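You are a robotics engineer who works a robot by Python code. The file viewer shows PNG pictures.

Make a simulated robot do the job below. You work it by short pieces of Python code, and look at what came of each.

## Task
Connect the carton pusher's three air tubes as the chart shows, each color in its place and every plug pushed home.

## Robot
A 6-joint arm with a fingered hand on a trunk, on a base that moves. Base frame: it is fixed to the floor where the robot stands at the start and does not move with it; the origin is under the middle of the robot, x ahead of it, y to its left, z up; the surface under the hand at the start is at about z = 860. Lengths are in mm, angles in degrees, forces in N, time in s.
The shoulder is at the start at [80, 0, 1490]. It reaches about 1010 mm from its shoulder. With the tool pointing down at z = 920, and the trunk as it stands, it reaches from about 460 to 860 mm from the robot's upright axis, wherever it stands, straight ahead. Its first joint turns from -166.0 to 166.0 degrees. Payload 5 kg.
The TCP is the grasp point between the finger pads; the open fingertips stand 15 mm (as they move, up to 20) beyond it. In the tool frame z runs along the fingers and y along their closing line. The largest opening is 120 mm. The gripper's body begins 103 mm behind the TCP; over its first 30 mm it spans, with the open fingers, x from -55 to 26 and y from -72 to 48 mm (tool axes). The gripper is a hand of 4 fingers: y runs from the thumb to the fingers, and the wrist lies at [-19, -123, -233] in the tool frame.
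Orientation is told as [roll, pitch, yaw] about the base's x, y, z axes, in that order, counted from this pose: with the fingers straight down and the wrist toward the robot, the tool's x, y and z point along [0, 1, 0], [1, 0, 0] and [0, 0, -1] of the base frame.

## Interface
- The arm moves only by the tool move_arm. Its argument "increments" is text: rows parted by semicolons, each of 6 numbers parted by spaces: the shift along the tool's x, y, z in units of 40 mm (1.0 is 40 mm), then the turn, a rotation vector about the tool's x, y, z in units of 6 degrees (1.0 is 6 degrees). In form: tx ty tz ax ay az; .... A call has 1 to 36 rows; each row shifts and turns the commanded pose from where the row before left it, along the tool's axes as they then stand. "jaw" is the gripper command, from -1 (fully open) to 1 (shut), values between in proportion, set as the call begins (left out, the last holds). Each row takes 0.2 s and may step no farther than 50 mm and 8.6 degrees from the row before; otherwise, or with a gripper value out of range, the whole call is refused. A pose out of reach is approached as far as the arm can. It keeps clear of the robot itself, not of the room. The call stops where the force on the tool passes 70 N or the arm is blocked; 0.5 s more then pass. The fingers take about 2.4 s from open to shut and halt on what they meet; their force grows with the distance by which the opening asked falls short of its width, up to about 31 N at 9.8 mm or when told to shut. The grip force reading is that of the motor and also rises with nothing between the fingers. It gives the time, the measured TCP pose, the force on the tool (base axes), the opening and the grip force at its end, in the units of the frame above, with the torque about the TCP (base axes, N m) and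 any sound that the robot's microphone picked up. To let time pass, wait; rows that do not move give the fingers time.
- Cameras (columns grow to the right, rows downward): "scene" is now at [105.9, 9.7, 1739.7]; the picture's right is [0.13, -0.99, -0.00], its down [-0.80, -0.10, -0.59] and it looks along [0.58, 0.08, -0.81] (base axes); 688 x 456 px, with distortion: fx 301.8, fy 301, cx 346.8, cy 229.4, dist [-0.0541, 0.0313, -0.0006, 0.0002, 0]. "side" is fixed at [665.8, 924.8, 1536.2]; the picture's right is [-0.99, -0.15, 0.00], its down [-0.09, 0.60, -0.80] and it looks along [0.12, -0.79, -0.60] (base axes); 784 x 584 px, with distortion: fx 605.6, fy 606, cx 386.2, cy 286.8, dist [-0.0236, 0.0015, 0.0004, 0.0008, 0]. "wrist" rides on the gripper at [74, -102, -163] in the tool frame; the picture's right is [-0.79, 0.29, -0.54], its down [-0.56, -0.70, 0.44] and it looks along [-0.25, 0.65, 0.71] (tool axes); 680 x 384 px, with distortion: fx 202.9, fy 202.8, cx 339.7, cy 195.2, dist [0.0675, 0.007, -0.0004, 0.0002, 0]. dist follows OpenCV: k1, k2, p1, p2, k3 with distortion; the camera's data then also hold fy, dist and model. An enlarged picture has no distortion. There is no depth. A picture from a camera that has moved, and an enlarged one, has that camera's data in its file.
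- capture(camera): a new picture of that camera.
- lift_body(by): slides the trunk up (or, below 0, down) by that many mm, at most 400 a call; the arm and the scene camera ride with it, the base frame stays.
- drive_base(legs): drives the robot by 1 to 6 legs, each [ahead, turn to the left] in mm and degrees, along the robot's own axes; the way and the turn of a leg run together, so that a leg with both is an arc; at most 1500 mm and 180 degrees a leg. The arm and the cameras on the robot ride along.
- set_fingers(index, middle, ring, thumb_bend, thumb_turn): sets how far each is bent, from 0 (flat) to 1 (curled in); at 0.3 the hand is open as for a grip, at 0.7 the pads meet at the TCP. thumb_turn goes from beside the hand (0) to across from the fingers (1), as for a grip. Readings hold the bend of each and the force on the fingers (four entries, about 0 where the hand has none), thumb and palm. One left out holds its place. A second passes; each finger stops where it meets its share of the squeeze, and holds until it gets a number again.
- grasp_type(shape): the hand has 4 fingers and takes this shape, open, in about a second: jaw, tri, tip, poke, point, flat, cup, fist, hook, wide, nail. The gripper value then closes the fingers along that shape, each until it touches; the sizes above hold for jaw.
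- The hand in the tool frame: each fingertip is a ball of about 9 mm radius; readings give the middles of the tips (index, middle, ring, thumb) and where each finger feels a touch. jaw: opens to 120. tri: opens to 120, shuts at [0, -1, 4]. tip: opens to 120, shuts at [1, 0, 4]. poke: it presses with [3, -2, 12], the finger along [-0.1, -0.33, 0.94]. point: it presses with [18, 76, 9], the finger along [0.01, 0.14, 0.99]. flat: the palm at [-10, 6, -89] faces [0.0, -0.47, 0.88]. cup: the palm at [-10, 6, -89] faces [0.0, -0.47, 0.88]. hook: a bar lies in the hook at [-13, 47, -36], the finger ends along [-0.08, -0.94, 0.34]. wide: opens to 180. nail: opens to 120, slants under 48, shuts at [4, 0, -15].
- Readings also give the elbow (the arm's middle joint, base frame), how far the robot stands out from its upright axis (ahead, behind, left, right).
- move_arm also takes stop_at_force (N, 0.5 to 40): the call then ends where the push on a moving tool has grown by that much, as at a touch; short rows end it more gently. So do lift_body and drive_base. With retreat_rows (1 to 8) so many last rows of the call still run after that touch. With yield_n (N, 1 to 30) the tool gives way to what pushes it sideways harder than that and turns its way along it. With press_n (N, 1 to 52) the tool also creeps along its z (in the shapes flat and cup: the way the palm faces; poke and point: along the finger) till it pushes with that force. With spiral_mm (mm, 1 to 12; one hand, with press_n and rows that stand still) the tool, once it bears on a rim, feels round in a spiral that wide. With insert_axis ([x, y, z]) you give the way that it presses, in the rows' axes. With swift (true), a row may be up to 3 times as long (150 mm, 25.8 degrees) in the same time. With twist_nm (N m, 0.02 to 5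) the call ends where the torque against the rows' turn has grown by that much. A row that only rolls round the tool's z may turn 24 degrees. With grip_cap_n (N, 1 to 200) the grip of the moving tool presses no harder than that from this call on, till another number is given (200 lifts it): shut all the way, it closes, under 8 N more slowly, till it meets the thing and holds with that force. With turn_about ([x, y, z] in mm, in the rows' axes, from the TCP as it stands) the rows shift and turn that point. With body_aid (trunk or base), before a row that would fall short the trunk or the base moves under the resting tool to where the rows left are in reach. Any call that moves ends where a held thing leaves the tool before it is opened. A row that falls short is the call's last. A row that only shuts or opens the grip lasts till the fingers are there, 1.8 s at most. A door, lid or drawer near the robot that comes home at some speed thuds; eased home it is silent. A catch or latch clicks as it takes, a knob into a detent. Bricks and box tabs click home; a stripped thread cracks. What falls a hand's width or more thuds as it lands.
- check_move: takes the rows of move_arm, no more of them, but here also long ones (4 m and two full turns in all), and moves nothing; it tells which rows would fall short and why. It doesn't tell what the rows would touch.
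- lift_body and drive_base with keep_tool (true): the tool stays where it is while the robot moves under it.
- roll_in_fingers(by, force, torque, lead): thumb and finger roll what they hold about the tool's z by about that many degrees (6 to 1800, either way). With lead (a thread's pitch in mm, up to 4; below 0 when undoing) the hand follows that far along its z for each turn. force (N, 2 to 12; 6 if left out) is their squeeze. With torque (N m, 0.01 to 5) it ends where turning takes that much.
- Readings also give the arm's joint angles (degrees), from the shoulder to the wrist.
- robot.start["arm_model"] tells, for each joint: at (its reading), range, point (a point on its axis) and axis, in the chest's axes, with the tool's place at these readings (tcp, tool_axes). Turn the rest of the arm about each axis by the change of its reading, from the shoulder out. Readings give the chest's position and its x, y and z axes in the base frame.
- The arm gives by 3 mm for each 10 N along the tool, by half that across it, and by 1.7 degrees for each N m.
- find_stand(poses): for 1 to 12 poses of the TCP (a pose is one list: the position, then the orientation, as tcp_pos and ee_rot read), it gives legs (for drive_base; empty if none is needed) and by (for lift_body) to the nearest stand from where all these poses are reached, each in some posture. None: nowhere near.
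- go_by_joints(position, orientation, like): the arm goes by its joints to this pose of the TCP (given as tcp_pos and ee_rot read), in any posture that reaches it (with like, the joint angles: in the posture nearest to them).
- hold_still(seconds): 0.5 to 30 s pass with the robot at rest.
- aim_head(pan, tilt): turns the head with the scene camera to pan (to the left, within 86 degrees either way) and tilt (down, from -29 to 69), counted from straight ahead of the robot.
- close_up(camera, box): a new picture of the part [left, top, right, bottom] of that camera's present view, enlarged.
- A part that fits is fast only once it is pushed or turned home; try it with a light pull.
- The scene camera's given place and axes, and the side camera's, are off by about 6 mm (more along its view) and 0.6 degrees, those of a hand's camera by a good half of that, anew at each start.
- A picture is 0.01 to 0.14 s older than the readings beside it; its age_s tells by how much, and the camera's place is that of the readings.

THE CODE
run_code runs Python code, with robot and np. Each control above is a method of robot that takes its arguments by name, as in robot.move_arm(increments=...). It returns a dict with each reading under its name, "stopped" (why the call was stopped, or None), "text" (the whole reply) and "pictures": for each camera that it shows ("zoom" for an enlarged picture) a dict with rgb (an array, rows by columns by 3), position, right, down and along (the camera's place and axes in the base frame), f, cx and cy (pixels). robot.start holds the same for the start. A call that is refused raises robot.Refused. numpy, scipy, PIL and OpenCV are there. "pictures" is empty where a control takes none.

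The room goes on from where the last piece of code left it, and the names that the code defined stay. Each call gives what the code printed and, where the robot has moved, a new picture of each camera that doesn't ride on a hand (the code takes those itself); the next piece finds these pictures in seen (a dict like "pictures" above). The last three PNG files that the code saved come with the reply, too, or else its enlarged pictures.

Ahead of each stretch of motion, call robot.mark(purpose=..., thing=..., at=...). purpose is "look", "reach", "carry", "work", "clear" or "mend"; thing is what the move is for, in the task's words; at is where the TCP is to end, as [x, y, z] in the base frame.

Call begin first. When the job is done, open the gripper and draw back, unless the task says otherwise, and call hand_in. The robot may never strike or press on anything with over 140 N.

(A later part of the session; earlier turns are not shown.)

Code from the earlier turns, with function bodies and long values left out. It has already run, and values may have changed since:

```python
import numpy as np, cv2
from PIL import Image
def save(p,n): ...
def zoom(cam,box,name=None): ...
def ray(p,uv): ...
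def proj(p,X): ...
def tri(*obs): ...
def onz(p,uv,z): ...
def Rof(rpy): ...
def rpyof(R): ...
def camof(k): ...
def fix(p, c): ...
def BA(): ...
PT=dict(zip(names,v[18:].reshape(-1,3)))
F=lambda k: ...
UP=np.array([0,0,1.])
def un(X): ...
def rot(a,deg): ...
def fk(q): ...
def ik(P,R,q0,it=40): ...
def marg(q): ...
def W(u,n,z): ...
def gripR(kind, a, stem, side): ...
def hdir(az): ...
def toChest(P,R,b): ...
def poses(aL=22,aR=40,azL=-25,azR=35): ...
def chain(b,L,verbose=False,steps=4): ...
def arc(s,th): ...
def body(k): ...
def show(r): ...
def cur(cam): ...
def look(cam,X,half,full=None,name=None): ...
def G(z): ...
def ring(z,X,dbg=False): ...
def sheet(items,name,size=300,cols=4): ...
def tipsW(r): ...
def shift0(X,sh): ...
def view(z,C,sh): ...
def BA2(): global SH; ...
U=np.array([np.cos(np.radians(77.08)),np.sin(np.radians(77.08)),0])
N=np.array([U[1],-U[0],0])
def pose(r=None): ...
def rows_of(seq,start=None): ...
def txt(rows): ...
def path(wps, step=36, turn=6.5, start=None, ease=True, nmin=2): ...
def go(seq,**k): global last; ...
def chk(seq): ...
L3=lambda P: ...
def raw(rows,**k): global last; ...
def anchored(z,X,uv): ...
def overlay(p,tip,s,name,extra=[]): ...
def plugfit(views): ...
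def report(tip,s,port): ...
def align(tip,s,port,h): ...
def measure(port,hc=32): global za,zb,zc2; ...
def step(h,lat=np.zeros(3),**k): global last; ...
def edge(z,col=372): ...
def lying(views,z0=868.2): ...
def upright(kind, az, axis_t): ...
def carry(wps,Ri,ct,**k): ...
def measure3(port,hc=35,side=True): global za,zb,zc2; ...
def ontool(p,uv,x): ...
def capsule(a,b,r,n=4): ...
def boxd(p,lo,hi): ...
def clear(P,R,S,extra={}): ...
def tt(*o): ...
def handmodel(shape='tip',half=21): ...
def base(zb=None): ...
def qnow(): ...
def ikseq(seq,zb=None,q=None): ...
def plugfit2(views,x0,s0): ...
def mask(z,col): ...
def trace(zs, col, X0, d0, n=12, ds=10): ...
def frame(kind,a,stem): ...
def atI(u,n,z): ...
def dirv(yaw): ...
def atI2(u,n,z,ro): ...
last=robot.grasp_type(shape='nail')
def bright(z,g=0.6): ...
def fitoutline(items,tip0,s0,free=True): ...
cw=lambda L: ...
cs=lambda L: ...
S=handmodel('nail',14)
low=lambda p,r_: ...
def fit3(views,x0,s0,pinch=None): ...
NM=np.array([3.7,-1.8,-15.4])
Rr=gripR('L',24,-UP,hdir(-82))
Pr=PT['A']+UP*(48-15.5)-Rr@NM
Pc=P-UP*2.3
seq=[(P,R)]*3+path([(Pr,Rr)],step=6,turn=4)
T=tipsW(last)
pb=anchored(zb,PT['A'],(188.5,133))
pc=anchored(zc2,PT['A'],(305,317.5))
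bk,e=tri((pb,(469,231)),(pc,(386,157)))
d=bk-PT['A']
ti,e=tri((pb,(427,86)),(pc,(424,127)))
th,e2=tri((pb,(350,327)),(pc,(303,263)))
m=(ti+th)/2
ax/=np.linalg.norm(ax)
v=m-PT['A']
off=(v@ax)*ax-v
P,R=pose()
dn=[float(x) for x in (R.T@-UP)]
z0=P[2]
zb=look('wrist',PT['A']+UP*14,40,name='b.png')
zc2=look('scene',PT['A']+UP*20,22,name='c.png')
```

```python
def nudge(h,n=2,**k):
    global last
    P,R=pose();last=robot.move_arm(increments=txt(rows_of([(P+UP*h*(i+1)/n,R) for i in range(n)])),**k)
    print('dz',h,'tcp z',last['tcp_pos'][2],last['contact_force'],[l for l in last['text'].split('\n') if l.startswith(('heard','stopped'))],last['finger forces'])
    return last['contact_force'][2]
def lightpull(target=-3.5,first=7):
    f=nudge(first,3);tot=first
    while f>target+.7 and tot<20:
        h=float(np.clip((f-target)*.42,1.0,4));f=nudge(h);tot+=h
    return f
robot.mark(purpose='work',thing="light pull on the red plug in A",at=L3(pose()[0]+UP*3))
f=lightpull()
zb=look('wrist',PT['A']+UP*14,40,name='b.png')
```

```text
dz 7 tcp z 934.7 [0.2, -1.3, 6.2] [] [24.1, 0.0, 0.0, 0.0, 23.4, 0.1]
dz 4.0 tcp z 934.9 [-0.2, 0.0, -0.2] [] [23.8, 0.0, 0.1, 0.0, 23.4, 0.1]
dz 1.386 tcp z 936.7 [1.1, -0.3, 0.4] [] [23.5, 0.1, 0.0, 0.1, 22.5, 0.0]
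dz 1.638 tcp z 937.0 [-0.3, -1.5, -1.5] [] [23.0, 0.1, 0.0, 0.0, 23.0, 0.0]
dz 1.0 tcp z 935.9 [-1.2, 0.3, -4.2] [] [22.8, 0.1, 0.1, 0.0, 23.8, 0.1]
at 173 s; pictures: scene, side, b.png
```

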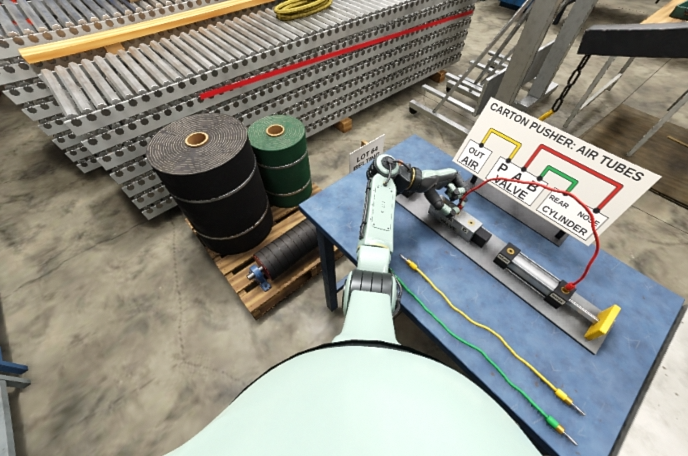

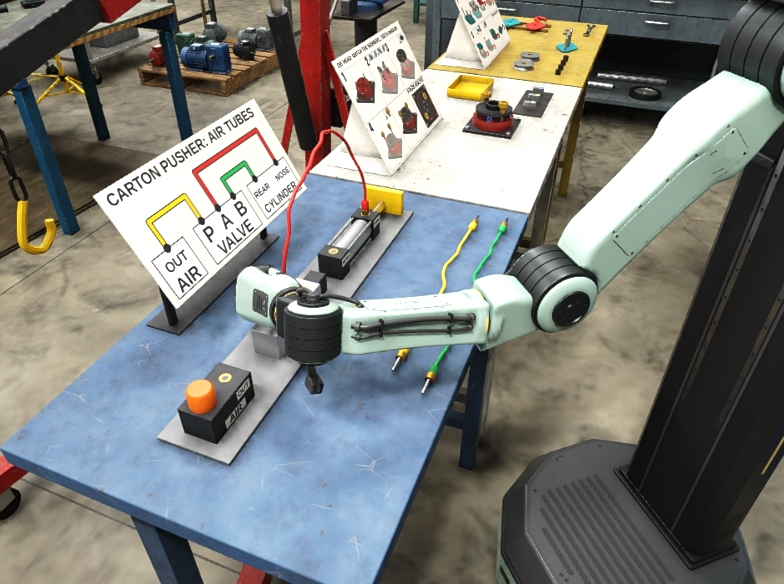

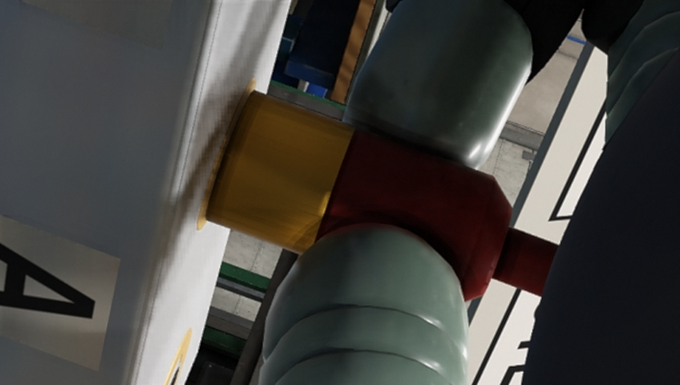

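```python
X=(PT['yL_tip']+PT['yL_back'])/2
za=look('side',X,36,name='a.png');zc2=look('scene',X,24,name='c.png')
print([proj(G(z),PT[k]) for z in(za,zc2) for k in('yL_tip','yL_back')],un(PT['yL_tip']),un(PT['yL_back']),un(PT['gL_back']))
for zb_ in(1330,1300,1280):
    L=[(W(-17,-198,856),frame('L',18,U))]
    for az,h in[(-60,70),(-85,70),(-85,10)]:
        Ri=gripR('L',13,-UP,hdir(az));L.append((PT['P']+UP*h-Ri@NM,Ri))
    print(zb_,ikseq(L,zb_))
```

```text
[array([317.99, 424.65]), array([462.73, 159.93]), array([221.04, 125.64]), array([458.33, 329.74])] [  28.34 -199.72  868.92] [ -32.03 -199.76  869.56] [  -3.6  -259.2   869.56]
1330 [(array([ 19.,  -3., 126.,  -0., -82.,  28.]), np.float64(0.1)), (array([ -3.,  30.,  77., -72., -71., -14.]), np.float64(0.0)), (array([ -4.,  50.,  41., -80., -92.,   8.]), np.float64(0.1)), (array([ -4.,  59.,  12., -80., -88.,  27.]), np.float64(0.6))]
1300 [(array([ 19.,  -1., 129.,  -0., -88.,  28.]), np.float64(0.1)), (array([ -3.,  31.,  81., -71., -73., -19.]), np.float64(0.0)), (array([ -4.,  49.,  47., -80., -93.,   2.]), np.float64(0.1)), (array([ -4.,  51.,  32., -79., -91.,  15.]), np.float64(0.0))]
1280 [(array([ 19.,   1., 131.,  -0., -91.,  28.]), np.float64(0.1)), (array([ -3.,  32.,  83., -70., -74., -22.]), np.float64(0.0)), (array([ -4.,  49.,  50., -80., -94.,  -1.]), np.float64(0.0)), (array([ -4.,  50.,  38., -80., -92.,  10.]), np.float64(0.0))]
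at 173 s; pictures: a.png, c.png
```

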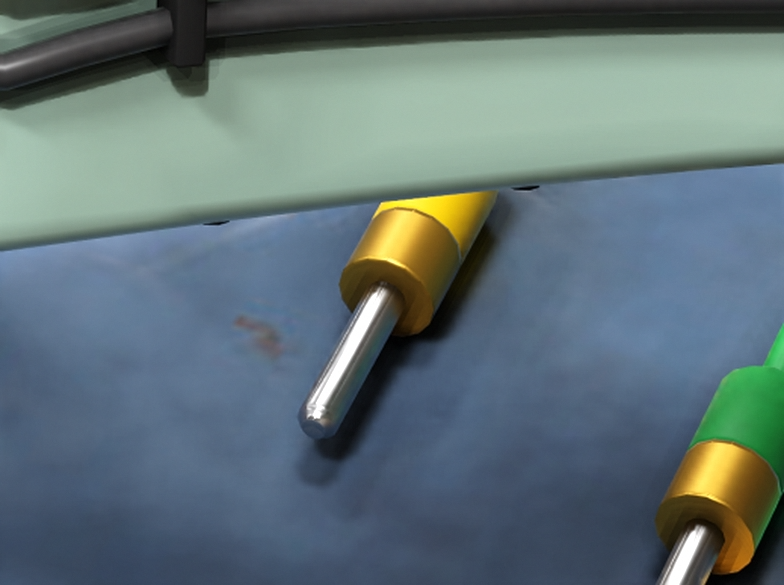

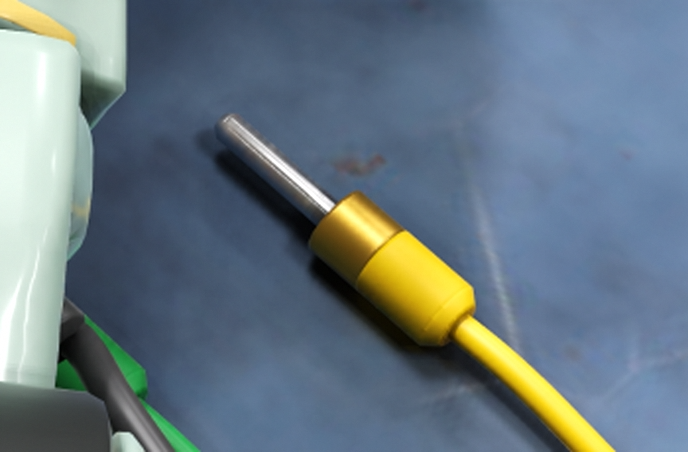

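```python
import inspect
print(pose()); show(last)
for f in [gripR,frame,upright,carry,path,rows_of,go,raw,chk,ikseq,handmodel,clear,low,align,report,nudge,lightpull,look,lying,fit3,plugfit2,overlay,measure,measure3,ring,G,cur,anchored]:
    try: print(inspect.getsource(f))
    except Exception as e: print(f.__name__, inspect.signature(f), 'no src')
print({k:np.round(un(v),1) for k,v in PT.items()})
```

```text
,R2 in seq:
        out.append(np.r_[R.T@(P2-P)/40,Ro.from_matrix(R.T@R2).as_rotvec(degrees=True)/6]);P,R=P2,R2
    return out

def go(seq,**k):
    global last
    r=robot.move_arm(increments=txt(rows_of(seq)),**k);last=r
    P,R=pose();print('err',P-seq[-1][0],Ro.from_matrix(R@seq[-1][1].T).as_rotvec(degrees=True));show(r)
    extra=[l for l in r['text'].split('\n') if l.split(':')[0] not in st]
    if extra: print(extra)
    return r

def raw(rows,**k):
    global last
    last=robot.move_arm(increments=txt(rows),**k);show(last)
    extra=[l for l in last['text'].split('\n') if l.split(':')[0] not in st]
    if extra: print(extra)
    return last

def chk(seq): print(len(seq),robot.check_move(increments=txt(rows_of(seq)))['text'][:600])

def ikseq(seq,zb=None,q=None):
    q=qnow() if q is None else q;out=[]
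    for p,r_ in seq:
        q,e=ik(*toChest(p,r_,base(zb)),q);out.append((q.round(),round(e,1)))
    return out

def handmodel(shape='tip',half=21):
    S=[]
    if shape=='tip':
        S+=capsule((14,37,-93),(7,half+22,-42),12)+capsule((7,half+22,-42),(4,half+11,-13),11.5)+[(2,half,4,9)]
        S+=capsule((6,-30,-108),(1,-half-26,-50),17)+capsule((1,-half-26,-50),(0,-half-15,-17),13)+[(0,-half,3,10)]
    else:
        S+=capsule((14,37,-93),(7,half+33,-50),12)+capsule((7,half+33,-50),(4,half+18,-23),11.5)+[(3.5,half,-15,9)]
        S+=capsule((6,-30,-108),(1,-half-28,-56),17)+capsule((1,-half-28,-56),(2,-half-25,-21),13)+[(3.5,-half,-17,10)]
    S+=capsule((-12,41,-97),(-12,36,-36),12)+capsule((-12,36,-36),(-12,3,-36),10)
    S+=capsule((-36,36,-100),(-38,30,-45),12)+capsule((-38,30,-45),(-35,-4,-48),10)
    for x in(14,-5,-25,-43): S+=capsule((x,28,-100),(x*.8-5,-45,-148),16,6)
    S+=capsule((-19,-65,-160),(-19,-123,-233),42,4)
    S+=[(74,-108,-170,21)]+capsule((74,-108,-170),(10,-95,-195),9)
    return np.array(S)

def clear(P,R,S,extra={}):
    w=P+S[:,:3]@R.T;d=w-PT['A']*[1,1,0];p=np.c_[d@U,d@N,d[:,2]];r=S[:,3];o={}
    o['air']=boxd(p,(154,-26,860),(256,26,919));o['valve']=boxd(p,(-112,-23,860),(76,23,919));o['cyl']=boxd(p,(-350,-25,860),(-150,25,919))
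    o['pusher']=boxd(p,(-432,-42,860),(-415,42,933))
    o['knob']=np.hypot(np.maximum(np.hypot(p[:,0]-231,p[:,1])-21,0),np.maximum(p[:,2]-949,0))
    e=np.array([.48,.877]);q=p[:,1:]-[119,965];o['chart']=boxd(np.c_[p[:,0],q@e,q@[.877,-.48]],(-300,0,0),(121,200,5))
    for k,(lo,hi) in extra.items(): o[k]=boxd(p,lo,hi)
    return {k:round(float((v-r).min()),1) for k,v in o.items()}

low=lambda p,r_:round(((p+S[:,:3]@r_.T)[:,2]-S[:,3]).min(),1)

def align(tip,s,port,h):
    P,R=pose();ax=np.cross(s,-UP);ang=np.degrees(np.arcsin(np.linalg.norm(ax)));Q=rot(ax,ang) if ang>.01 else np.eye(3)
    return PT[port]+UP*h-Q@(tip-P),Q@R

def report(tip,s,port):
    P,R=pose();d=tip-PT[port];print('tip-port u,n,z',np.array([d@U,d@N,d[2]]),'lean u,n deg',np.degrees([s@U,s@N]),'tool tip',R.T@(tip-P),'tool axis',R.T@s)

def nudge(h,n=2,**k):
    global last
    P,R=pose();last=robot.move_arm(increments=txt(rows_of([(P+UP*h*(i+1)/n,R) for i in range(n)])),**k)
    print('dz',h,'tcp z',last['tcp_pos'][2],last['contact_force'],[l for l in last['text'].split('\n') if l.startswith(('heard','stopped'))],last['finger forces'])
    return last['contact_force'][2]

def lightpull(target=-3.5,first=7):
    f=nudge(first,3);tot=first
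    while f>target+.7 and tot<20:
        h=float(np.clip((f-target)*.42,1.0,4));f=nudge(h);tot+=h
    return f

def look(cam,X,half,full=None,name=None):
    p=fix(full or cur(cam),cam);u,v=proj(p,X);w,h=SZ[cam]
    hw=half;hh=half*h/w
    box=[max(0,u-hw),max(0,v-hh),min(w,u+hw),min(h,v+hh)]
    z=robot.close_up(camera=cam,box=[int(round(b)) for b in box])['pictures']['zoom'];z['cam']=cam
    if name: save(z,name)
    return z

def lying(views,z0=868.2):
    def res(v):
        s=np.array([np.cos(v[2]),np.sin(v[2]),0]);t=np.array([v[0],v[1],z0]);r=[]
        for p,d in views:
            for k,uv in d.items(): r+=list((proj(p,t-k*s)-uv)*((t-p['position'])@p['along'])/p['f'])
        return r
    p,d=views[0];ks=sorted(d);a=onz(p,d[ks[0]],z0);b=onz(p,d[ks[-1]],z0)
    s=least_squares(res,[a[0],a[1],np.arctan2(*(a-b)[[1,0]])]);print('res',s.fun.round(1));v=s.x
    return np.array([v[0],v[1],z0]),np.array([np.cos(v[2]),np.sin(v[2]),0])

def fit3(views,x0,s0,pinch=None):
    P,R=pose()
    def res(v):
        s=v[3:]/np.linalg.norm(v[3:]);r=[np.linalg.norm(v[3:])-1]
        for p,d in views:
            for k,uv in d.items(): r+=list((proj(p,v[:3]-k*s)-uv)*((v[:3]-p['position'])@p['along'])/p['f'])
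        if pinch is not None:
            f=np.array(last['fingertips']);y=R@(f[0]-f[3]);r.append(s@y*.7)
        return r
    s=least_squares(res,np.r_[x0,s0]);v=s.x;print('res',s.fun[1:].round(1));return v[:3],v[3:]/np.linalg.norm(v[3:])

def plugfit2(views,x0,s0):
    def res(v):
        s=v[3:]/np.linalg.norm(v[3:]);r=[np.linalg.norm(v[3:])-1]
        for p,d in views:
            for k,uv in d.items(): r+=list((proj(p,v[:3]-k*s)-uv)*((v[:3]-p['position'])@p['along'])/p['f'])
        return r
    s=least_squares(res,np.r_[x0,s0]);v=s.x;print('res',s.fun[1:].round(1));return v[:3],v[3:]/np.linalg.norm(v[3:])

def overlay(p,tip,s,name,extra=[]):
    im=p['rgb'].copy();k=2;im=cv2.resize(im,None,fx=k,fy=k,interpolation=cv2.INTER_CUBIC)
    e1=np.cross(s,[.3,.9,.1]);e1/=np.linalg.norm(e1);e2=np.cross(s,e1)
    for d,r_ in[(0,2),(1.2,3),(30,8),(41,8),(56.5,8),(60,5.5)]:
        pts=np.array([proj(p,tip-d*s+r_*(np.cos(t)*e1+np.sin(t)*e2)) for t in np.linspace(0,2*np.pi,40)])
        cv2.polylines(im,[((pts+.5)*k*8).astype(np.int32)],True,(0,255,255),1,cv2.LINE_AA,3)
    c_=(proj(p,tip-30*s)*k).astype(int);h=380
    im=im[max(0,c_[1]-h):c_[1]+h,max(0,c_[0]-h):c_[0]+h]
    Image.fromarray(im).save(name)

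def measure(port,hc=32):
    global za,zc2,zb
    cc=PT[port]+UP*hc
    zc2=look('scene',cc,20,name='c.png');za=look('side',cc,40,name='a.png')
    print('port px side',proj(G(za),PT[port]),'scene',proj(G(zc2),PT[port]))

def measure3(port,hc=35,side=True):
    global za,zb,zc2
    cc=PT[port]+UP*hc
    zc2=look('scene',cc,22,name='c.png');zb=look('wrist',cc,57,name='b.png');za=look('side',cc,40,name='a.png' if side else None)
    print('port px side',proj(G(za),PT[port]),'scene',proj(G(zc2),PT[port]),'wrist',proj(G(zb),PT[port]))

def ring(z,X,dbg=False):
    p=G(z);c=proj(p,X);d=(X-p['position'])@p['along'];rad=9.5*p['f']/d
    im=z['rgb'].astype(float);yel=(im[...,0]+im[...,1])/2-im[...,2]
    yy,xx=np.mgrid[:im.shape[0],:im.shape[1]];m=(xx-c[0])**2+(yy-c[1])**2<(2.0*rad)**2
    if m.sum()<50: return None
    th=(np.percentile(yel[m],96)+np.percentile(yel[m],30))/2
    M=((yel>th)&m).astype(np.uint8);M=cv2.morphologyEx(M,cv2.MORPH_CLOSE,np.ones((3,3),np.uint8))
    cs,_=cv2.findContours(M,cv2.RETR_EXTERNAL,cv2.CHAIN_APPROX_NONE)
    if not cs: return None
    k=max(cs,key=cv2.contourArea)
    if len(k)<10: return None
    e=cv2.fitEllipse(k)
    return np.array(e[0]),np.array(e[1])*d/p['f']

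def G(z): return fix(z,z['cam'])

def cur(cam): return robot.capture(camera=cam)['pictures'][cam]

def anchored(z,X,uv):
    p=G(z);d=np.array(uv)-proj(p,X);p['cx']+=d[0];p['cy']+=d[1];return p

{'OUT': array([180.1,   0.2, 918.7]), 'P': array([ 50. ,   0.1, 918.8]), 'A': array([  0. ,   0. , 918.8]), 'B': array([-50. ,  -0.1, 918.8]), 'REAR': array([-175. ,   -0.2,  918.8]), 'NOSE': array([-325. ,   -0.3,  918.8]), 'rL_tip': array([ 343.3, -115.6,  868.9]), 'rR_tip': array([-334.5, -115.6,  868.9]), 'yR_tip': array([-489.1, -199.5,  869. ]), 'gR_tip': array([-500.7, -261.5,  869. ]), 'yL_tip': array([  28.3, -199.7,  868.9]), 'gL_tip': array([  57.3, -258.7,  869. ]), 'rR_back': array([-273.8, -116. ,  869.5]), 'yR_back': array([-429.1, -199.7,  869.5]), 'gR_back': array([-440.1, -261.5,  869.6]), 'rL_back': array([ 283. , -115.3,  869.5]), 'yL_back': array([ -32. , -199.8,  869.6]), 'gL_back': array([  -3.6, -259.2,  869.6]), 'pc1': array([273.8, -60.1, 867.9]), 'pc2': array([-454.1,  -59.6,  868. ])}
at 173 s; pictures: none, as the robot has not moved
```

```python
print(pose()); show(last)
sc=cur('scene');sd=cur('side')
Image.fromarray(cv2.resize(sc['rgb'],None,fx=2,fy=2,interpolation=cv2.INTER_CUBIC)).save('a.png')
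Image.fromarray(cv2.resize(sd['rgb'],None,fx=2,fy=2,interpolation=cv2.INTER_CUBIC)).save('b.png')
```

```text
(array([946.8, 163.2, 935.9]), array([[ 0.04,  1.  , -0.08],
       [ 0.4 , -0.09, -0.91],
       [-0.92,  0.  , -0.4 ]]))
stopped None | time 172.9 | tcp_pos [946.8, 163.2, 935.9] | ee_rot [-66.5, -0.1, -5.0] | contact_force [-1.2, 0.3, -4.2] | wrist_torque [-0.15, 0.05, 0.0] | finger_gap 7.5 | grip_force 26.8 | bend [0.75, 1.0, 1.0, 0.48, 1.0] | finger forces [22.8, 0.1, 0.1, 0.0, 23.8, 0.1] | fingertips [[6.0, 11.1, -15.1], [-11.7, -2.2, -68.9], [-32.6, -4.7, -78.0], [5.2, -15.5, -16.6]] | joint angles [0.5, 36.9, 0.0, 62.6, -70.6, -86.5, 3.7] | 
at 173 s; pictures: a.png, b.png
```

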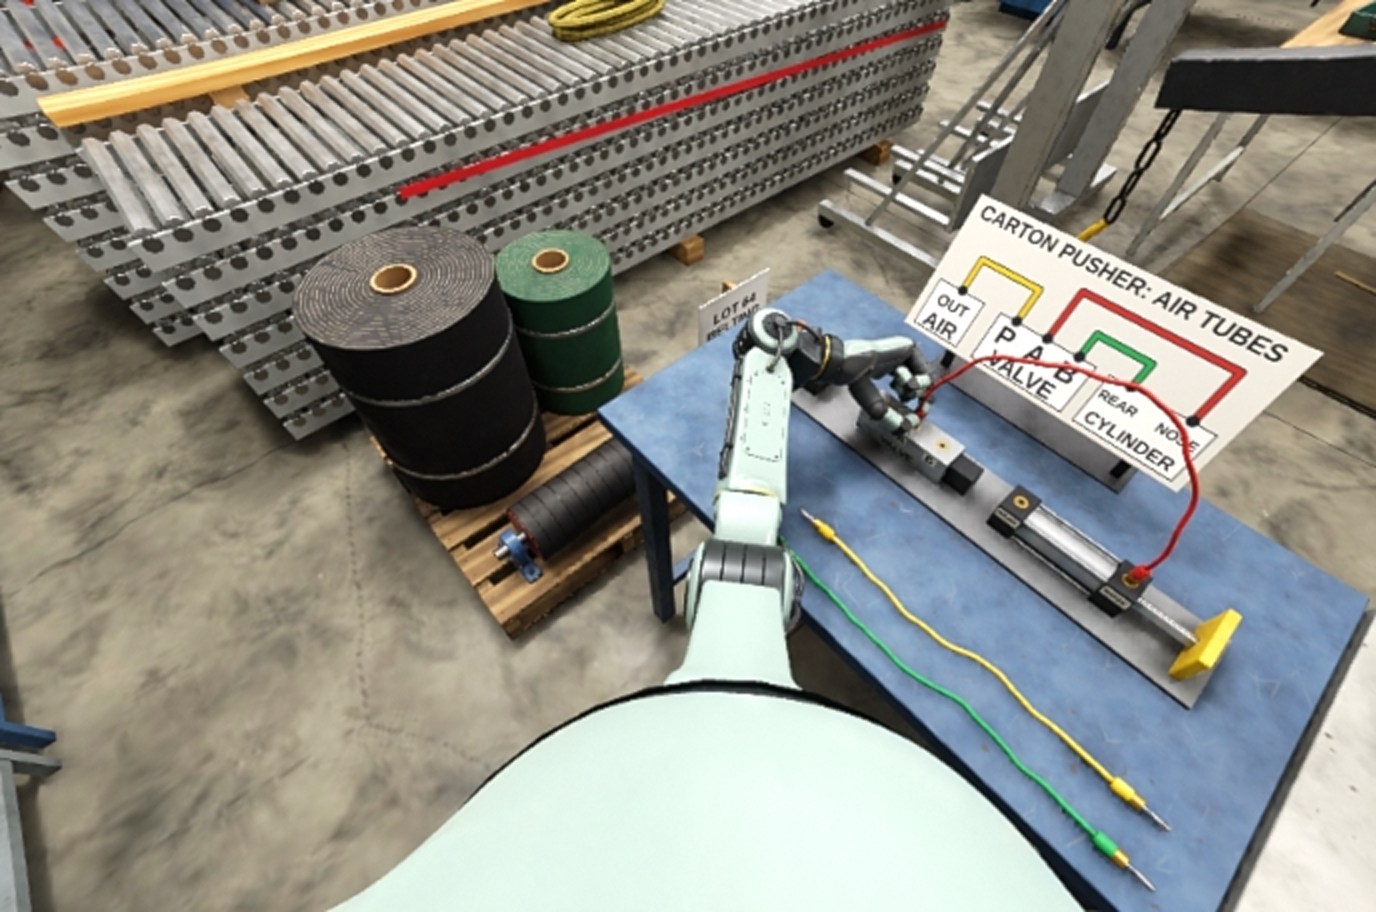

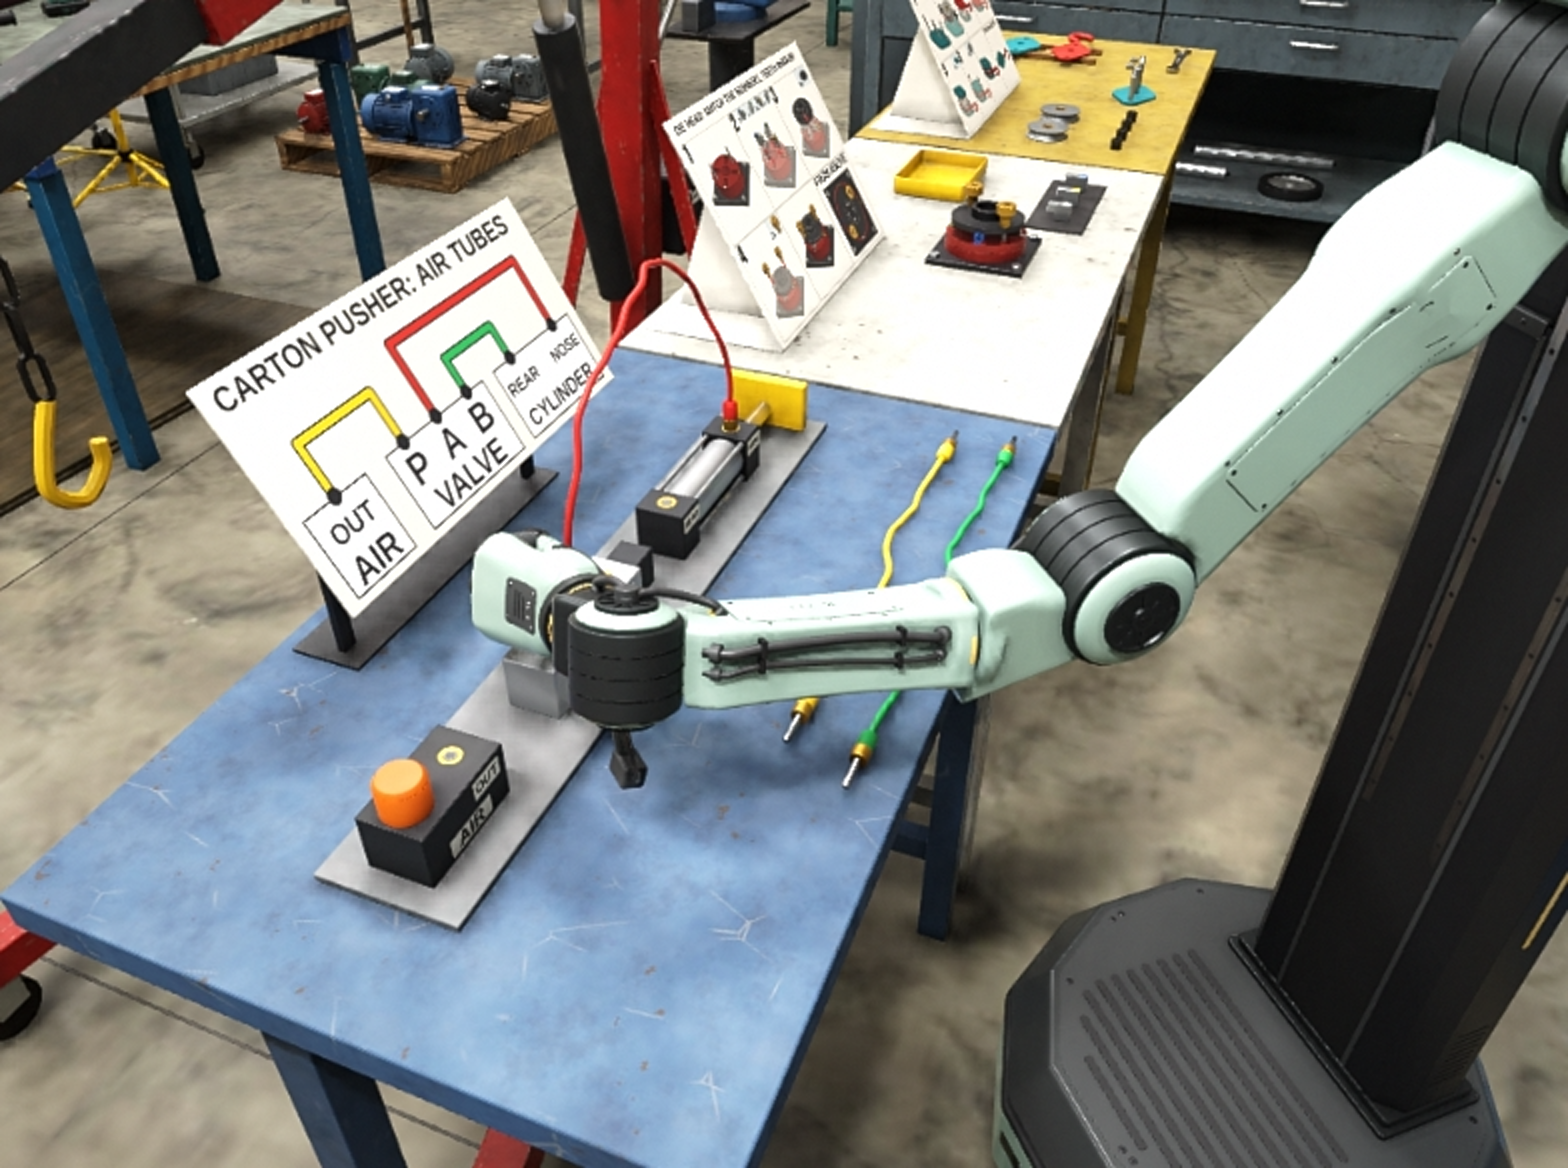

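```python
S=handmodel('nail',13)
NM=np.array([3.7,-1.8,-15.4])
tipY=PT['yL_tip'].copy();tipY[2]=868.2;sY=U.copy()
for a in (16,19,22):
    Rg=frame('L',a,sY);c=tipY-46*sY;Pg=c+UP*3.2-Rg@NM
    w=Pg+S[:,:3]@Rg.T
    lows=(w[:,2]-S[:,3]);o=np.argsort(lows)[:6]
    print(a,Pg,[(np.round(un(w[i])).tolist(),round(lows[i],1)) for i in o])
    for az in(-85,-80):
        Ri=gripR('L',a,-UP,hdir(az))
        S2=handmodel('nail',8)
        for h in (0,-15,-30):
            Pi=PT['P']+UP*(46+h)-Ri@NM
            print('  ',az,h,clear(Pi,Ri,S2,{'Aplug':((-8,-8,918),(8,8,1050))}),ikseq([(Pi,Ri)],1330),ikseq([(Pi,Ri)],1290))
```

```text
16 [749.05 206.54 855.58] [([-18.0, -185.0, 871.0], np.float64(862.0)), ([-18.0, -211.0, 873.0], np.float64(862.9)), ([-21.0, -236.0, 876.0], np.float64(863.3)), ([-19.0, -167.0, 879.0], np.float64(867.3)), ([-24.0, -237.0, 887.0], np.float64(874.4)), ([-38.0, -162.0, 887.0], np.float64(874.9))]
   -85 0 {'air': 45.7, 'valve': 36.3, 'cyl': 195.1, 'pusher': 455.5, 'knob': 52.8, 'chart': 67.4, 'Aplug': 32.9} [(array([ -3.,  49.,  39., -77., -91.,  12.]), np.float64(0.0))] [(array([ -3.,  49.,  47., -77., -93.,   4.]), np.float64(0.0))]
   -85 -15 {'air': 31.5, 'valve': 21.3, 'cyl': 192.1, 'pusher': 454.6, 'knob': 44.9, 'chart': 67.7, 'Aplug': 32.9} [(array([ -3.,  50.,  35., -77., -90.,  15.]), np.float64(0.0))] [(array([ -3.,  49.,  45., -77., -92.,   7.]), np.float64(0.0))]
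   -85 -30 {'air': 18.1, 'valve': 6.4, 'cyl': 190.2, 'pusher': 454.2, 'knob': 40.0, 'chart': 70.7, 'Aplug': 32.9} [(array([ -3.,  52.,  29., -77., -89.,  19.]), np.float64(0.1))] [(array([ -3.,  49.,  41., -77., -91.,  10.]), np.float64(0.0))]
   -80 0 {'air': 45.3, 'valve': 36.2, 'cyl': 192.4, 'pusher': 452.7, 'knob': 56.0, 'chart': 70.9, 'Aplug': 32.4} [(array([ -4.,  44.,  49., -77., -87.,   6.]), np.float64(0.1))] [(array([ -4.,  44.,  56., -77., -89.,  -1.]), np.float64(0.1))]
   -80 -15 {'air': 31.0, 'valve': 21.2, 'cyl': 189.4, 'pusher': 451.9, 'knob': 49.4, 'chart': 71.1, 'Aplug': 32.4} [(array([ -4.,  44.,  46., -77., -87.,   8.]), np.float64(0.0))] [(array([ -4.,  44.,  54., -77., -88.,   1.]), np.float64(0.1))]
   -80 -30 {'air': 17.3, 'valve': 6.4, 'cyl': 187.4, 'pusher': 451.5, 'knob': 45.6, 'chart': 72.9, 'Aplug': 32.4} [(array([ -4.,  45.,  43., -77., -86.,  11.]), np.float64(0.0))] [(array([ -4.,  44.,  51., -77., -88.,   4.]), np.float64(0.1))]
19 [749.24 207.35 855.63] [([-18.0, -185.0, 871.0], np.float64(862.0)), ([-18.0, -211.0, 873.0], np.float64(862.8)), ([-21.0, -236.0, 876.0], np.float64(863.1)), ([-20.0, -167.0, 879.0], np.float64(867.2)), ([-39.0, -162.0, 886.0], np.float64(873.8)), ([-67.0, -168.0, 886.0], np.float64(873.8))]
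   -85 0 {'air': 50.2, 'valve': 36.5, 'cyl': 195.0, 'pusher': 455.3, 'knob': 57.5, 'chart': 67.6, 'Aplug': 32.9} [(array([ -3.,  48.,  43., -75., -91.,  11.]), np.float64(0.0))] [(array([ -3.,  48.,  50., -75., -93.,   4.]), np.float64(0.0))]
   -85 -15 {'air': 35.9, 'valve': 21.5, 'cyl': 192.0, 'pusher': 454.4, 'knob': 48.8, 'chart': 67.5, 'Aplug': 32.9} [(array([ -3.,  49.,  40., -75., -90.,  13.]), np.float64(0.0))] [(array([ -3.,  48.,  48., -75., -92.,   6.]), np.float64(0.0))]
   -85 -30 {'air': 22.3, 'valve': 6.5, 'cyl': 190.0, 'pusher': 454.0, 'knob': 42.8, 'chart': 70.2, 'Aplug': 32.9} [(array([ -3.,  50.,  35., -75., -89.,  17.]), np.float64(0.0))] [(array([ -3.,  48.,  45., -75., -91.,   9.]), np.float64(0.0))]
   -80 0 {'air': 49.7, 'valve': 36.5, 'cyl': 192.3, 'pusher': 452.6, 'knob': 59.8, 'chart': 71.0, 'Aplug': 32.4} [(array([ -3.,  43.,  52., -75., -87.,   5.]), np.float64(0.1))] [(array([ -3.,  44.,  58., -74., -89.,  -1.]), np.float64(0.1))]
   -80 -15 {'air': 35.4, 'valve': 21.5, 'cyl': 189.3, 'pusher': 451.7, 'knob': 52.5, 'chart': 70.9, 'Aplug': 32.4} [(array([ -3.,  44.,  50., -75., -87.,   7.]), np.float64(0.1))] [(array([ -3.,  44.,  56., -74., -89.,   1.]), np.float64(0.1))]
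   -80 -30 {'air': 21.5, 'valve': 6.5, 'cyl': 187.3, 'pusher': 451.3, 'knob': 47.9, 'chart': 72.6, 'Aplug': 32.4} [(array([ -3.,  44.,  47., -75., -86.,  10.]), np.float64(0.0))] [(array([ -3.,  43.,  54., -74., -88.,   3.]), np.float64(0.1))]
22 [749.42 208.15 855.74] [([-18.0, -185.0, 871.0], np.float64(862.0)), ([-18.0, -211.0, 873.0], np.float64(862.8)), ([-21.0, -236.0, 876.0], np.float64(863.0)), ([-20.0, -167.0, 879.0], np.float64(867.1)), ([-67.0, -168.0, 883.0], np.float64(871.2)), ([-40.0, -162.0, 885.0], np.float64(872.6))]
   -85 0 {'air': 54.6, 'valve': 36.6, 'cyl': 194.9, 'pusher': 455.2, 'knob': 62.2, 'chart': 67.7, 'Aplug': 32.9} [(array([ -3.,  47.,  47., -73., -91.,  10.]), np.float64(0.0))] [(array([ -3.,  47.,  53., -73., -93.,   3.]), np.float64(0.0))]
   -85 -15 {'air': 40.4, 'valve': 21.6, 'cyl': 191.8, 'pusher': 454.3, 'knob': 53.2, 'chart': 67.3, 'Aplug': 32.9} [(array([ -3.,  48.,  44., -73., -90.,  12.]), np.float64(0.0))] [(array([ -3.,  47.,  51., -73., -92.,   6.]), np.float64(0.0))]
   -85 -30 {'air': 26.6, 'valve': 6.6, 'cyl': 189.9, 'pusher': 453.9, 'knob': 46.3, 'chart': 69.7, 'Aplug': 32.9} [(array([ -3.,  48.,  40., -73., -89.,  15.]), np.float64(0.0))] [(array([ -3.,  47.,  49., -73., -91.,   8.]), np.float64(0.0))]
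   -80 0 {'air': 54.2, 'valve': 36.6, 'cyl': 192.2, 'pusher': 452.4, 'knob': 64.1, 'chart': 71.1, 'Aplug': 32.3} [(array([ -3.,  43.,  55., -72., -88.,   4.]), np.float64(0.0))] [(array([ -3.,  43.,  61., -72., -89.,  -1.]), np.float64(0.1))]
   -80 -15 {'air': 39.8, 'valve': 21.6, 'cyl': 189.1, 'pusher': 451.5, 'knob': 56.1, 'chart': 70.7, 'Aplug': 32.3} [(array([ -3.,  43.,  53., -72., -87.,   7.]), np.float64(0.1))] [(array([ -3.,  43.,  59., -72., -89.,   1.]), np.float64(0.0))]
   -80 -30 {'air': 25.9, 'valve': 6.6, 'cyl': 187.1, 'pusher': 451.1, 'knob': 50.6, 'chart': 72.3, 'Aplug': 32.3} [(array([ -3.,  43.,  50., -72., -86.,   9.]), np.float64(0.1))] [(array([ -3.,  43.,  57., -72., -88.,   3.]), np.float64(0.0))]
at 173 s; pictures: none, as the robot has not moved
```

```python
print(last['chest position'],ikseq([pose()]))
aY=19
Rg=frame('L',aY,sY);c=tipY-46*sY;Pg=c+UP*3.2-Rg@NM
P,R=pose();c0=P+R@NM;print(un(c0))
seq=carry([(W(38,-5,947),0.0),(W(72,-50,975),.25),(W(45,-150,960),.7),(c+UP*45,1),(c+UP*22,1)],Rg,NM)
chk(seq)
S=handmodel('nail',13)
for p,r_ in seq: print(un(p+r_@NM).round(),low(p,r_),clear(p,r_,S,{'Aplug':((-8,-8,918),(8,8,1100))}))
print(ikseq(seq)[::3])
```

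```text
[224.5, 56.0, 1332.2] [(array([  1.,  38.,  61., -71., -86.,   4.]), np.float64(0.1))]
[  0.2    0.57 938.64]
17 every row is in reach
fingertips at the last pose, as now bent (base frame): [[760.0, 206.0, 894.0], [739.0, 176.0, 939.0], [731.0, 153.0, 940.0], [733.0, 211.0, 895.0]]
[ 14.  -1. 941.] 917.3 {'air': 55.2, 'valve': 13.2, 'cyl': 153.1, 'pusher': 415.7, 'knob': 85.6, 'chart': 66.1, 'Aplug': -2.7}
[ 38.  -5. 947.] 922.9 {'air': 44.9, 'valve': 18.8, 'cyl': 177.7, 'pusher': 439.6, 'knob': 67.3, 'chart': 69.5, 'Aplug': 20.8}
[ 56. -14. 957.] 947.8 {'air': 57.3, 'valve': 28.9, 'cyl': 197.7, 'pusher': 457.8, 'knob': 66.7, 'chart': 78.1, 'Aplug': 40.0}
[ 68. -29. 967.] 958.0 {'air': 70.7, 'valve': 39.2, 'cyl': 213.3, 'pusher': 470.7, 'knob': 73.0, 'chart': 94.4, 'Aplug': 50.5}
[ 72. -45. 974.] 965.0 {'air': 79.1, 'valve': 46.6, 'cyl': 221.2, 'pusher': 477.0, 'knob': 85.9, 'chart': 111.8, 'Aplug': 49.6}
[ 70. -59. 976.] 966.7 {'air': 85.5, 'valve': 51.5, 'cyl': 220.2, 'pusher': 473.4, 'knob': 100.6, 'chart': 125.8, 'Aplug': 44.6}
[ 67. -74. 975.] 966.4 {'air': 90.8, 'valve': 54.5, 'cyl': 216.4, 'pusher': 463.9, 'knob': 115.3, 'chart': 140.9, 'Aplug': 43.7}
[ 62. -91. 973.] 964.7 {'air': 98.0, 'valve': 60.1, 'cyl': 207.9, 'pusher': 453.8, 'knob': 129.2, 'chart': 157.1, 'Aplug': 49.3}
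[  58. -109.  971.] 961.7 {'air': 107.5, 'valve': 68.4, 'cyl': 200.0, 'pusher': 443.8, 'knob': 143.3, 'chart': 173.9, 'Aplug': 60.6}
[  52. -127.  967.] 957.8 {'air': 118.5, 'valve': 78.9, 'cyl': 193.3, 'pusher': 434.3, 'knob': 157.2, 'chart': 190.4, 'Aplug': 75.1}
[  47. -143.  962.] 953.1 {'air': 130.4, 'valve': 90.3, 'cyl': 188.1, 'pusher': 425.7, 'knob': 171.6, 'chart': 206.2, 'Aplug': 87.9}
[  39. -159.  957.] 947.6 {'air': 144.5, 'valve': 101.8, 'cyl': 182.6, 'pusher': 415.5, 'knob': 188.3, 'chart': 221.1, 'Aplug': 99.2}
[  21. -176.  949.] 939.5 {'air': 166.5, 'valve': 112.3, 'cyl': 172.1, 'pusher': 394.9, 'knob': 214.0, 'chart': 236.5, 'Aplug': 109.8}
[   0. -190.  937.] 928.1 {'air': 190.1, 'valve': 119.2, 'cyl': 162.0, 'pusher': 366.8, 'knob': 241.3, 'chart': 249.9, 'Aplug': 122.8}
[ -15. -199.  922.] 912.4 {'air': 206.6, 'valve': 121.3, 'cyl': 154.5, 'pusher': 343.6, 'knob': 261.2, 'chart': 258.1, 'Aplug': 131.7}
[ -18. -200.  904.] 894.7 {'air': 208.3, 'valve': 118.3, 'cyl': 148.5, 'pusher': 335.7, 'knob': 265.4, 'chart': 260.2, 'Aplug': 133.0}
[ -18. -200.  890.] 880.8 {'air': 207.6, 'valve': 117.0, 'cyl': 145.2, 'pusher': 334.6, 'knob': 265.4, 'chart': 261.9, 'Aplug': 133.0}
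[(array([ -0.,  39.,  59., -71., -87.,   5.]), np.float64(0.0)), (array([ -4.,  41.,  67., -62., -93.,   7.]), np.float64(0.0)), (array([  -3.,   34.,   89.,  -49., -100.,    8.]), np.float64(0.0)), (array([   0.,   24.,  108.,  -35., -104.,   15.]), np.float64(0.0)), (array([   7.,   12.,  125.,  -17., -101.,   25.]), np.float64(0.0)), (array([ 19.,  -1., 129.,   1., -87.,  29.]), np.float64(0.0))]
at 173 s; pictures: scene, side
```

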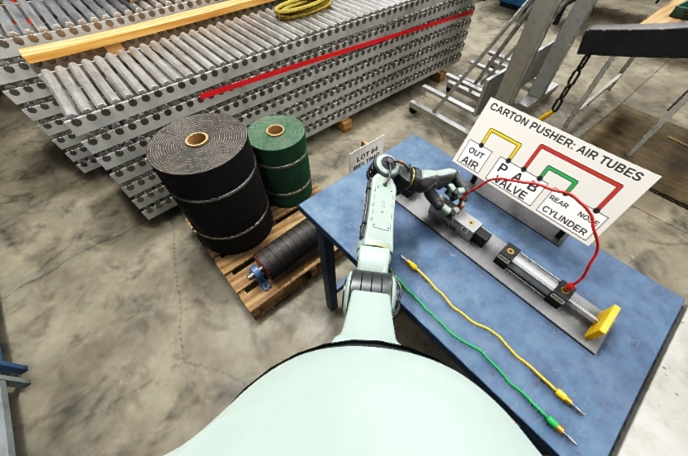

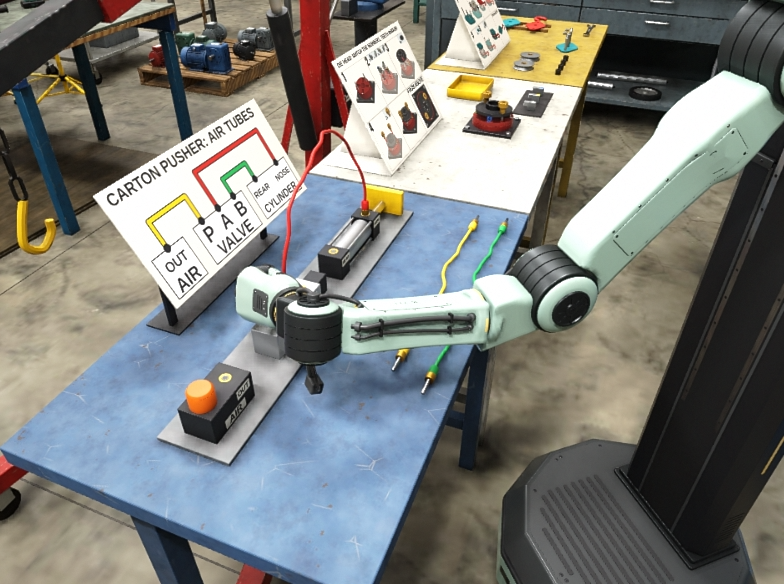

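```python
robot.mark(purpose='clear',thing='red plug in valve port A',at=L3(pose()[0]+U*38+UP*8))
P,R=pose()
raw(rows_of([(P-UP*1.2,R),(P-UP*2.0,R)]))
raw([np.zeros(6)],jaw=0.58)
robot.mark(purpose='reach',thing='yellow tube, left plug',at=L3(Pg))
seq=carry([(W(38,-5,947),0.0),(W(72,-50,975),.25),(W(45,-150,960),.7),(c+UP*45,1),(c+UP*24,1)],Rg,NM)
go(seq,stop_at_force=None) if False else go(seq)
zb=look('wrist',c+sY*16,70,name='b.png');za=look('side',c+sY*16,45,name='a.png');zc2=look('scene',c+sY*16,28,name='c.png')
for z in(za,zb,zc2): print(z['cam'],[proj(G(z),tipY-k*sY).round() for k in(0,29.5,59.8)])
```

```text
stopped None | time 173.5 | tcp_pos [946.7, 163.5, 936.3] | ee_rot [-66.4, 0.0, -5.0] | contact_force [-0.4, 0.0, -2.5] | wrist_torque [-0.17, 0.04, -0.04] | finger_gap 7.5 | grip_force 26.6 | bend [0.75, 1.0, 1.0, 0.48, 1.0] | finger forces [22.9, 0.0, 0.0, 0.0, 23.3, 0.1] | fingertips [[6.0, 11.1, -15.1], [-11.7, -2.2, -68.9], [-32.6, -4.7, -78.0], [5.2, -15.5, -16.6]] | joint angles [0.5, 37.0, 0.0, 62.5, -70.5, -86.6, 3.6] | 
['touch: [[6.0, 5.3, -15.2], -, -, [4.7, -9.5, -16.6]]', "joints allow a turn about the tool's z of: [40.0, -90.0]"]
stopped None | time 175.0 | tcp_pos [946.2, 163.7, 936.6] | ee_rot [-66.1, 0.0, -5.0] | contact_force [0.1, -0.3, 0.2] | wrist_torque [0.0, -0.01, -0.01] | finger_gap 27.4 | grip_force 0.1 | bend [0.72, 0.94, 0.96, 0.48, 1.0] | finger forces [0.1, 0.0, 0.0, 0.0, 0.1, 0.1] | fingertips [[3.5, 21.6, -16.0], [-11.4, -3.9, -57.2], [-33.5, -7.6, -66.6], [3.0, -23.3, -15.4]] | joint angles [0.5, 37.0, 0.0, 62.8, -70.2, -86.7, 3.4] | 
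['mean force: [0.24, -0.29, -2.51]', "joints allow a turn about the tool's z of: [40.0, -90.0]"]
err [-1.84 -1.05  1.07] [ 0.12  0.08 -0.08]
stopped None | time 178.9 | tcp_pos [747.4, 206.3, 877.5] | ee_rot [19.1, 0.1, -13.0] | contact_force [-0.4, -0.1, -0.2] | wrist_torque [-0.01, 0.0, 0.01] | finger_gap 26.9 | grip_force 0.0 | bend [0.72, 0.93, 0.95, 0.48, 1.0] | finger forces [0.0, 0.1, 0.1, 0.0, 0.0, 0.0] | fingertips [[3.5, 21.6, -16.0], [-11.0, -4.6, -55.8], [-32.7, -8.8, -65.8], [3.0, -23.3, -15.4]] | joint angles [19.3, -2.7, 0.0, 128.5, 1.1, -84.9, 28.5] | 
["joints allow a turn about the tool's z of: [50.0, -110.0]"]
side [array([332., 397.]), array([391., 292.]), array([447., 189.])]
wrist [array([208., 139.]), array([337., 192.]), array([470., 246.])]
scene [array([240., 141.]), array([337., 225.]), array([439., 314.])]
at 179 s; pictures: scene, side, b.png, a.png, c.png
```

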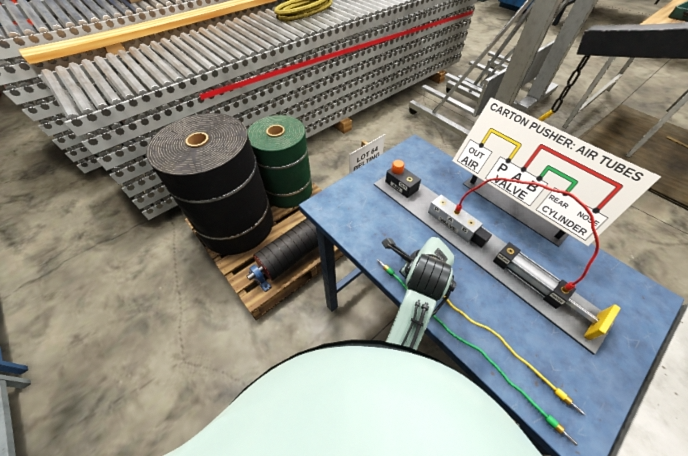

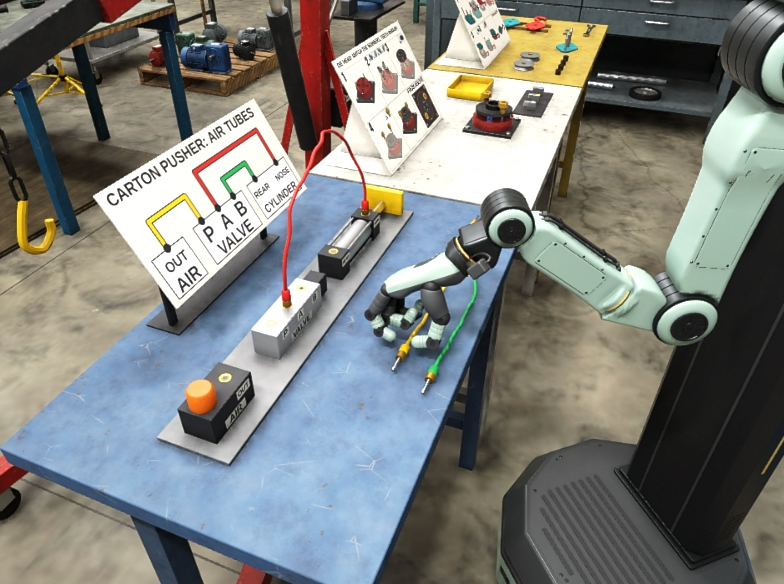

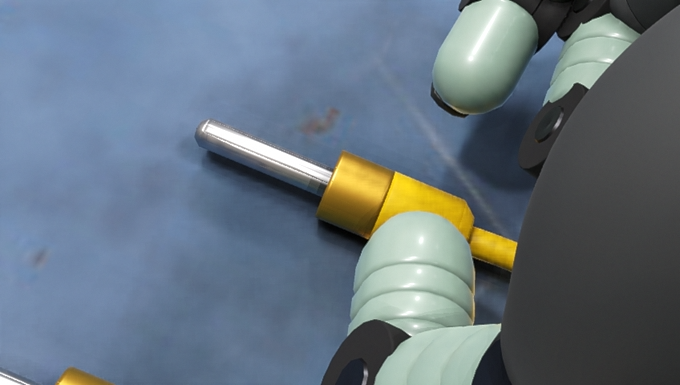

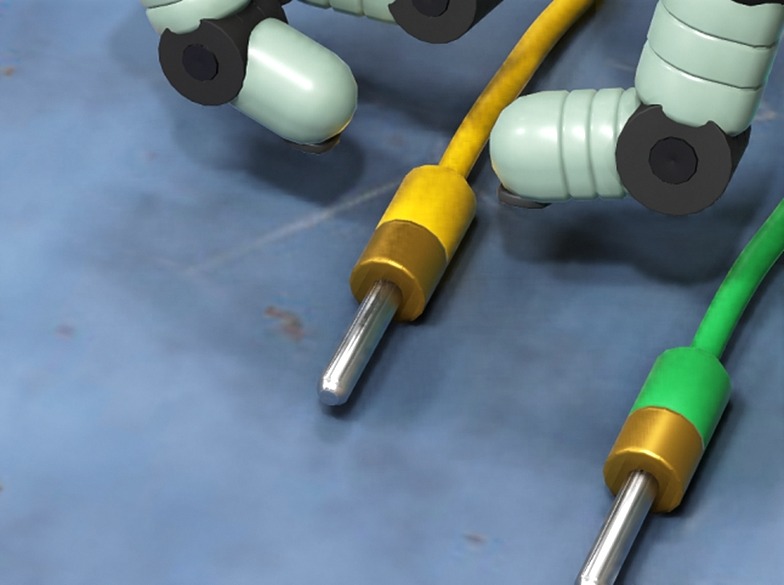

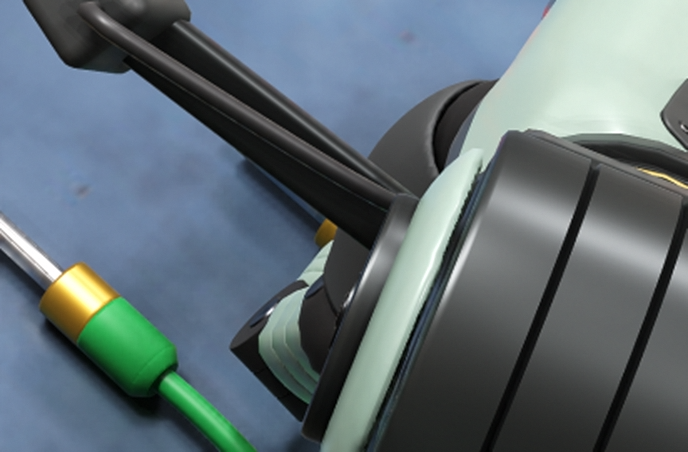

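```python
robot.mark(purpose='reach',thing='yellow tube, left plug',at=L3(Pg))
Pg=c+sY*0.5+UP*3.2-Rg@NM
seq=[(Pg+UP*h,Rg) for h in(14,9,5,3,1.8,.8,0,-.8,-1.6,-2.4,-3.2,-4)]
go(seq,stop_at_force=2.5)
P,R=pose();print('pinch',un(P+R@NM),last.get('touch'))
dn=R.T@-UP
raw([np.zeros(6)]*5,jaw=1,grip_cap_n=8,press_n=3,insert_axis=[float(x) for x in dn])
zb=look('wrist',c+sY*16,70,name='b.png');za=look('side',c+sY*16,45,name='a.png')
```

```text
err [2.35 2.36 2.57] [-0.    0.   -0.18]
stopped stopped in row 10: the force on the tool changed by as much as was asked; the commanded pose now lies on the row's line, as far along as the tool got | time 181.6 | tcp_pos [751.7, 210.2, 854.2] | ee_rot [19.0, 0.0, -13.1] | contact_force [0.4, 0.3, 1.1] | wrist_torque [0.01, 0.01, -0.01] | finger_gap 26.8 | grip_force 0.1 | bend [0.72, 0.93, 0.95, 0.48, 1.0] | finger forces [0.1, 0.0, 0.1, 0.0, 0.4, 0.0] | fingertips [[3.5, 21.6, -16.0], [-11.0, -4.6, -55.8], [-32.7, -8.8, -65.8], [3.6, -23.1, -17.7]] | joint angles [18.8, -3.8, 0.0, 125.3, 0.7, -80.6, 28.8] | 
['touch: [-, -, -, [-2.4, -20.0, -7.0]]', "joints allow a turn about the tool's z of: [50.0, -120.0]", "stopped in row 10: the force on the tool changed by as much as was asked; the commanded pose now lies on the row's line, as far along as the tool got"]
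pinch [ -14.33 -197.97  869.97] [None, None, None, [-2.4, -20.0, -7.0]]
stopped None | time 184.3 | tcp_pos [752.7, 209.4, 853.4] | ee_rot [19.0, -0.1, -13.1] | contact_force [0.1, -0.1, 3.6] | wrist_torque [0.02, 0.03, -0.04] | finger_gap 9.6 | grip_force 7.8 | bend [0.74, 1.0, 1.0, 0.48, 1.0] | finger forces [6.8, 0.1, 0.0, 0.0, 7.9, 0.0] | fingertips [[4.9, 11.7, -15.3], [-11.2, -2.3, -69.7], [-33.5, -5.2, -77.5], [3.2, -16.2, -17.0]] | joint angles [18.8, -3.9, 0.0, 125.3, 0.7, -80.4, 28.8] | 
['mean force: [-0.38, 0.32, 3.23]', 'touch: [[4.8, 6.3, -13.5], -, -, [2.3, -8.5, -14.7]]', "joints allow a turn about the tool's z of: [50.0, -120.0]"]
at 184 s; pictures: scene, side, b.png, a.png
```

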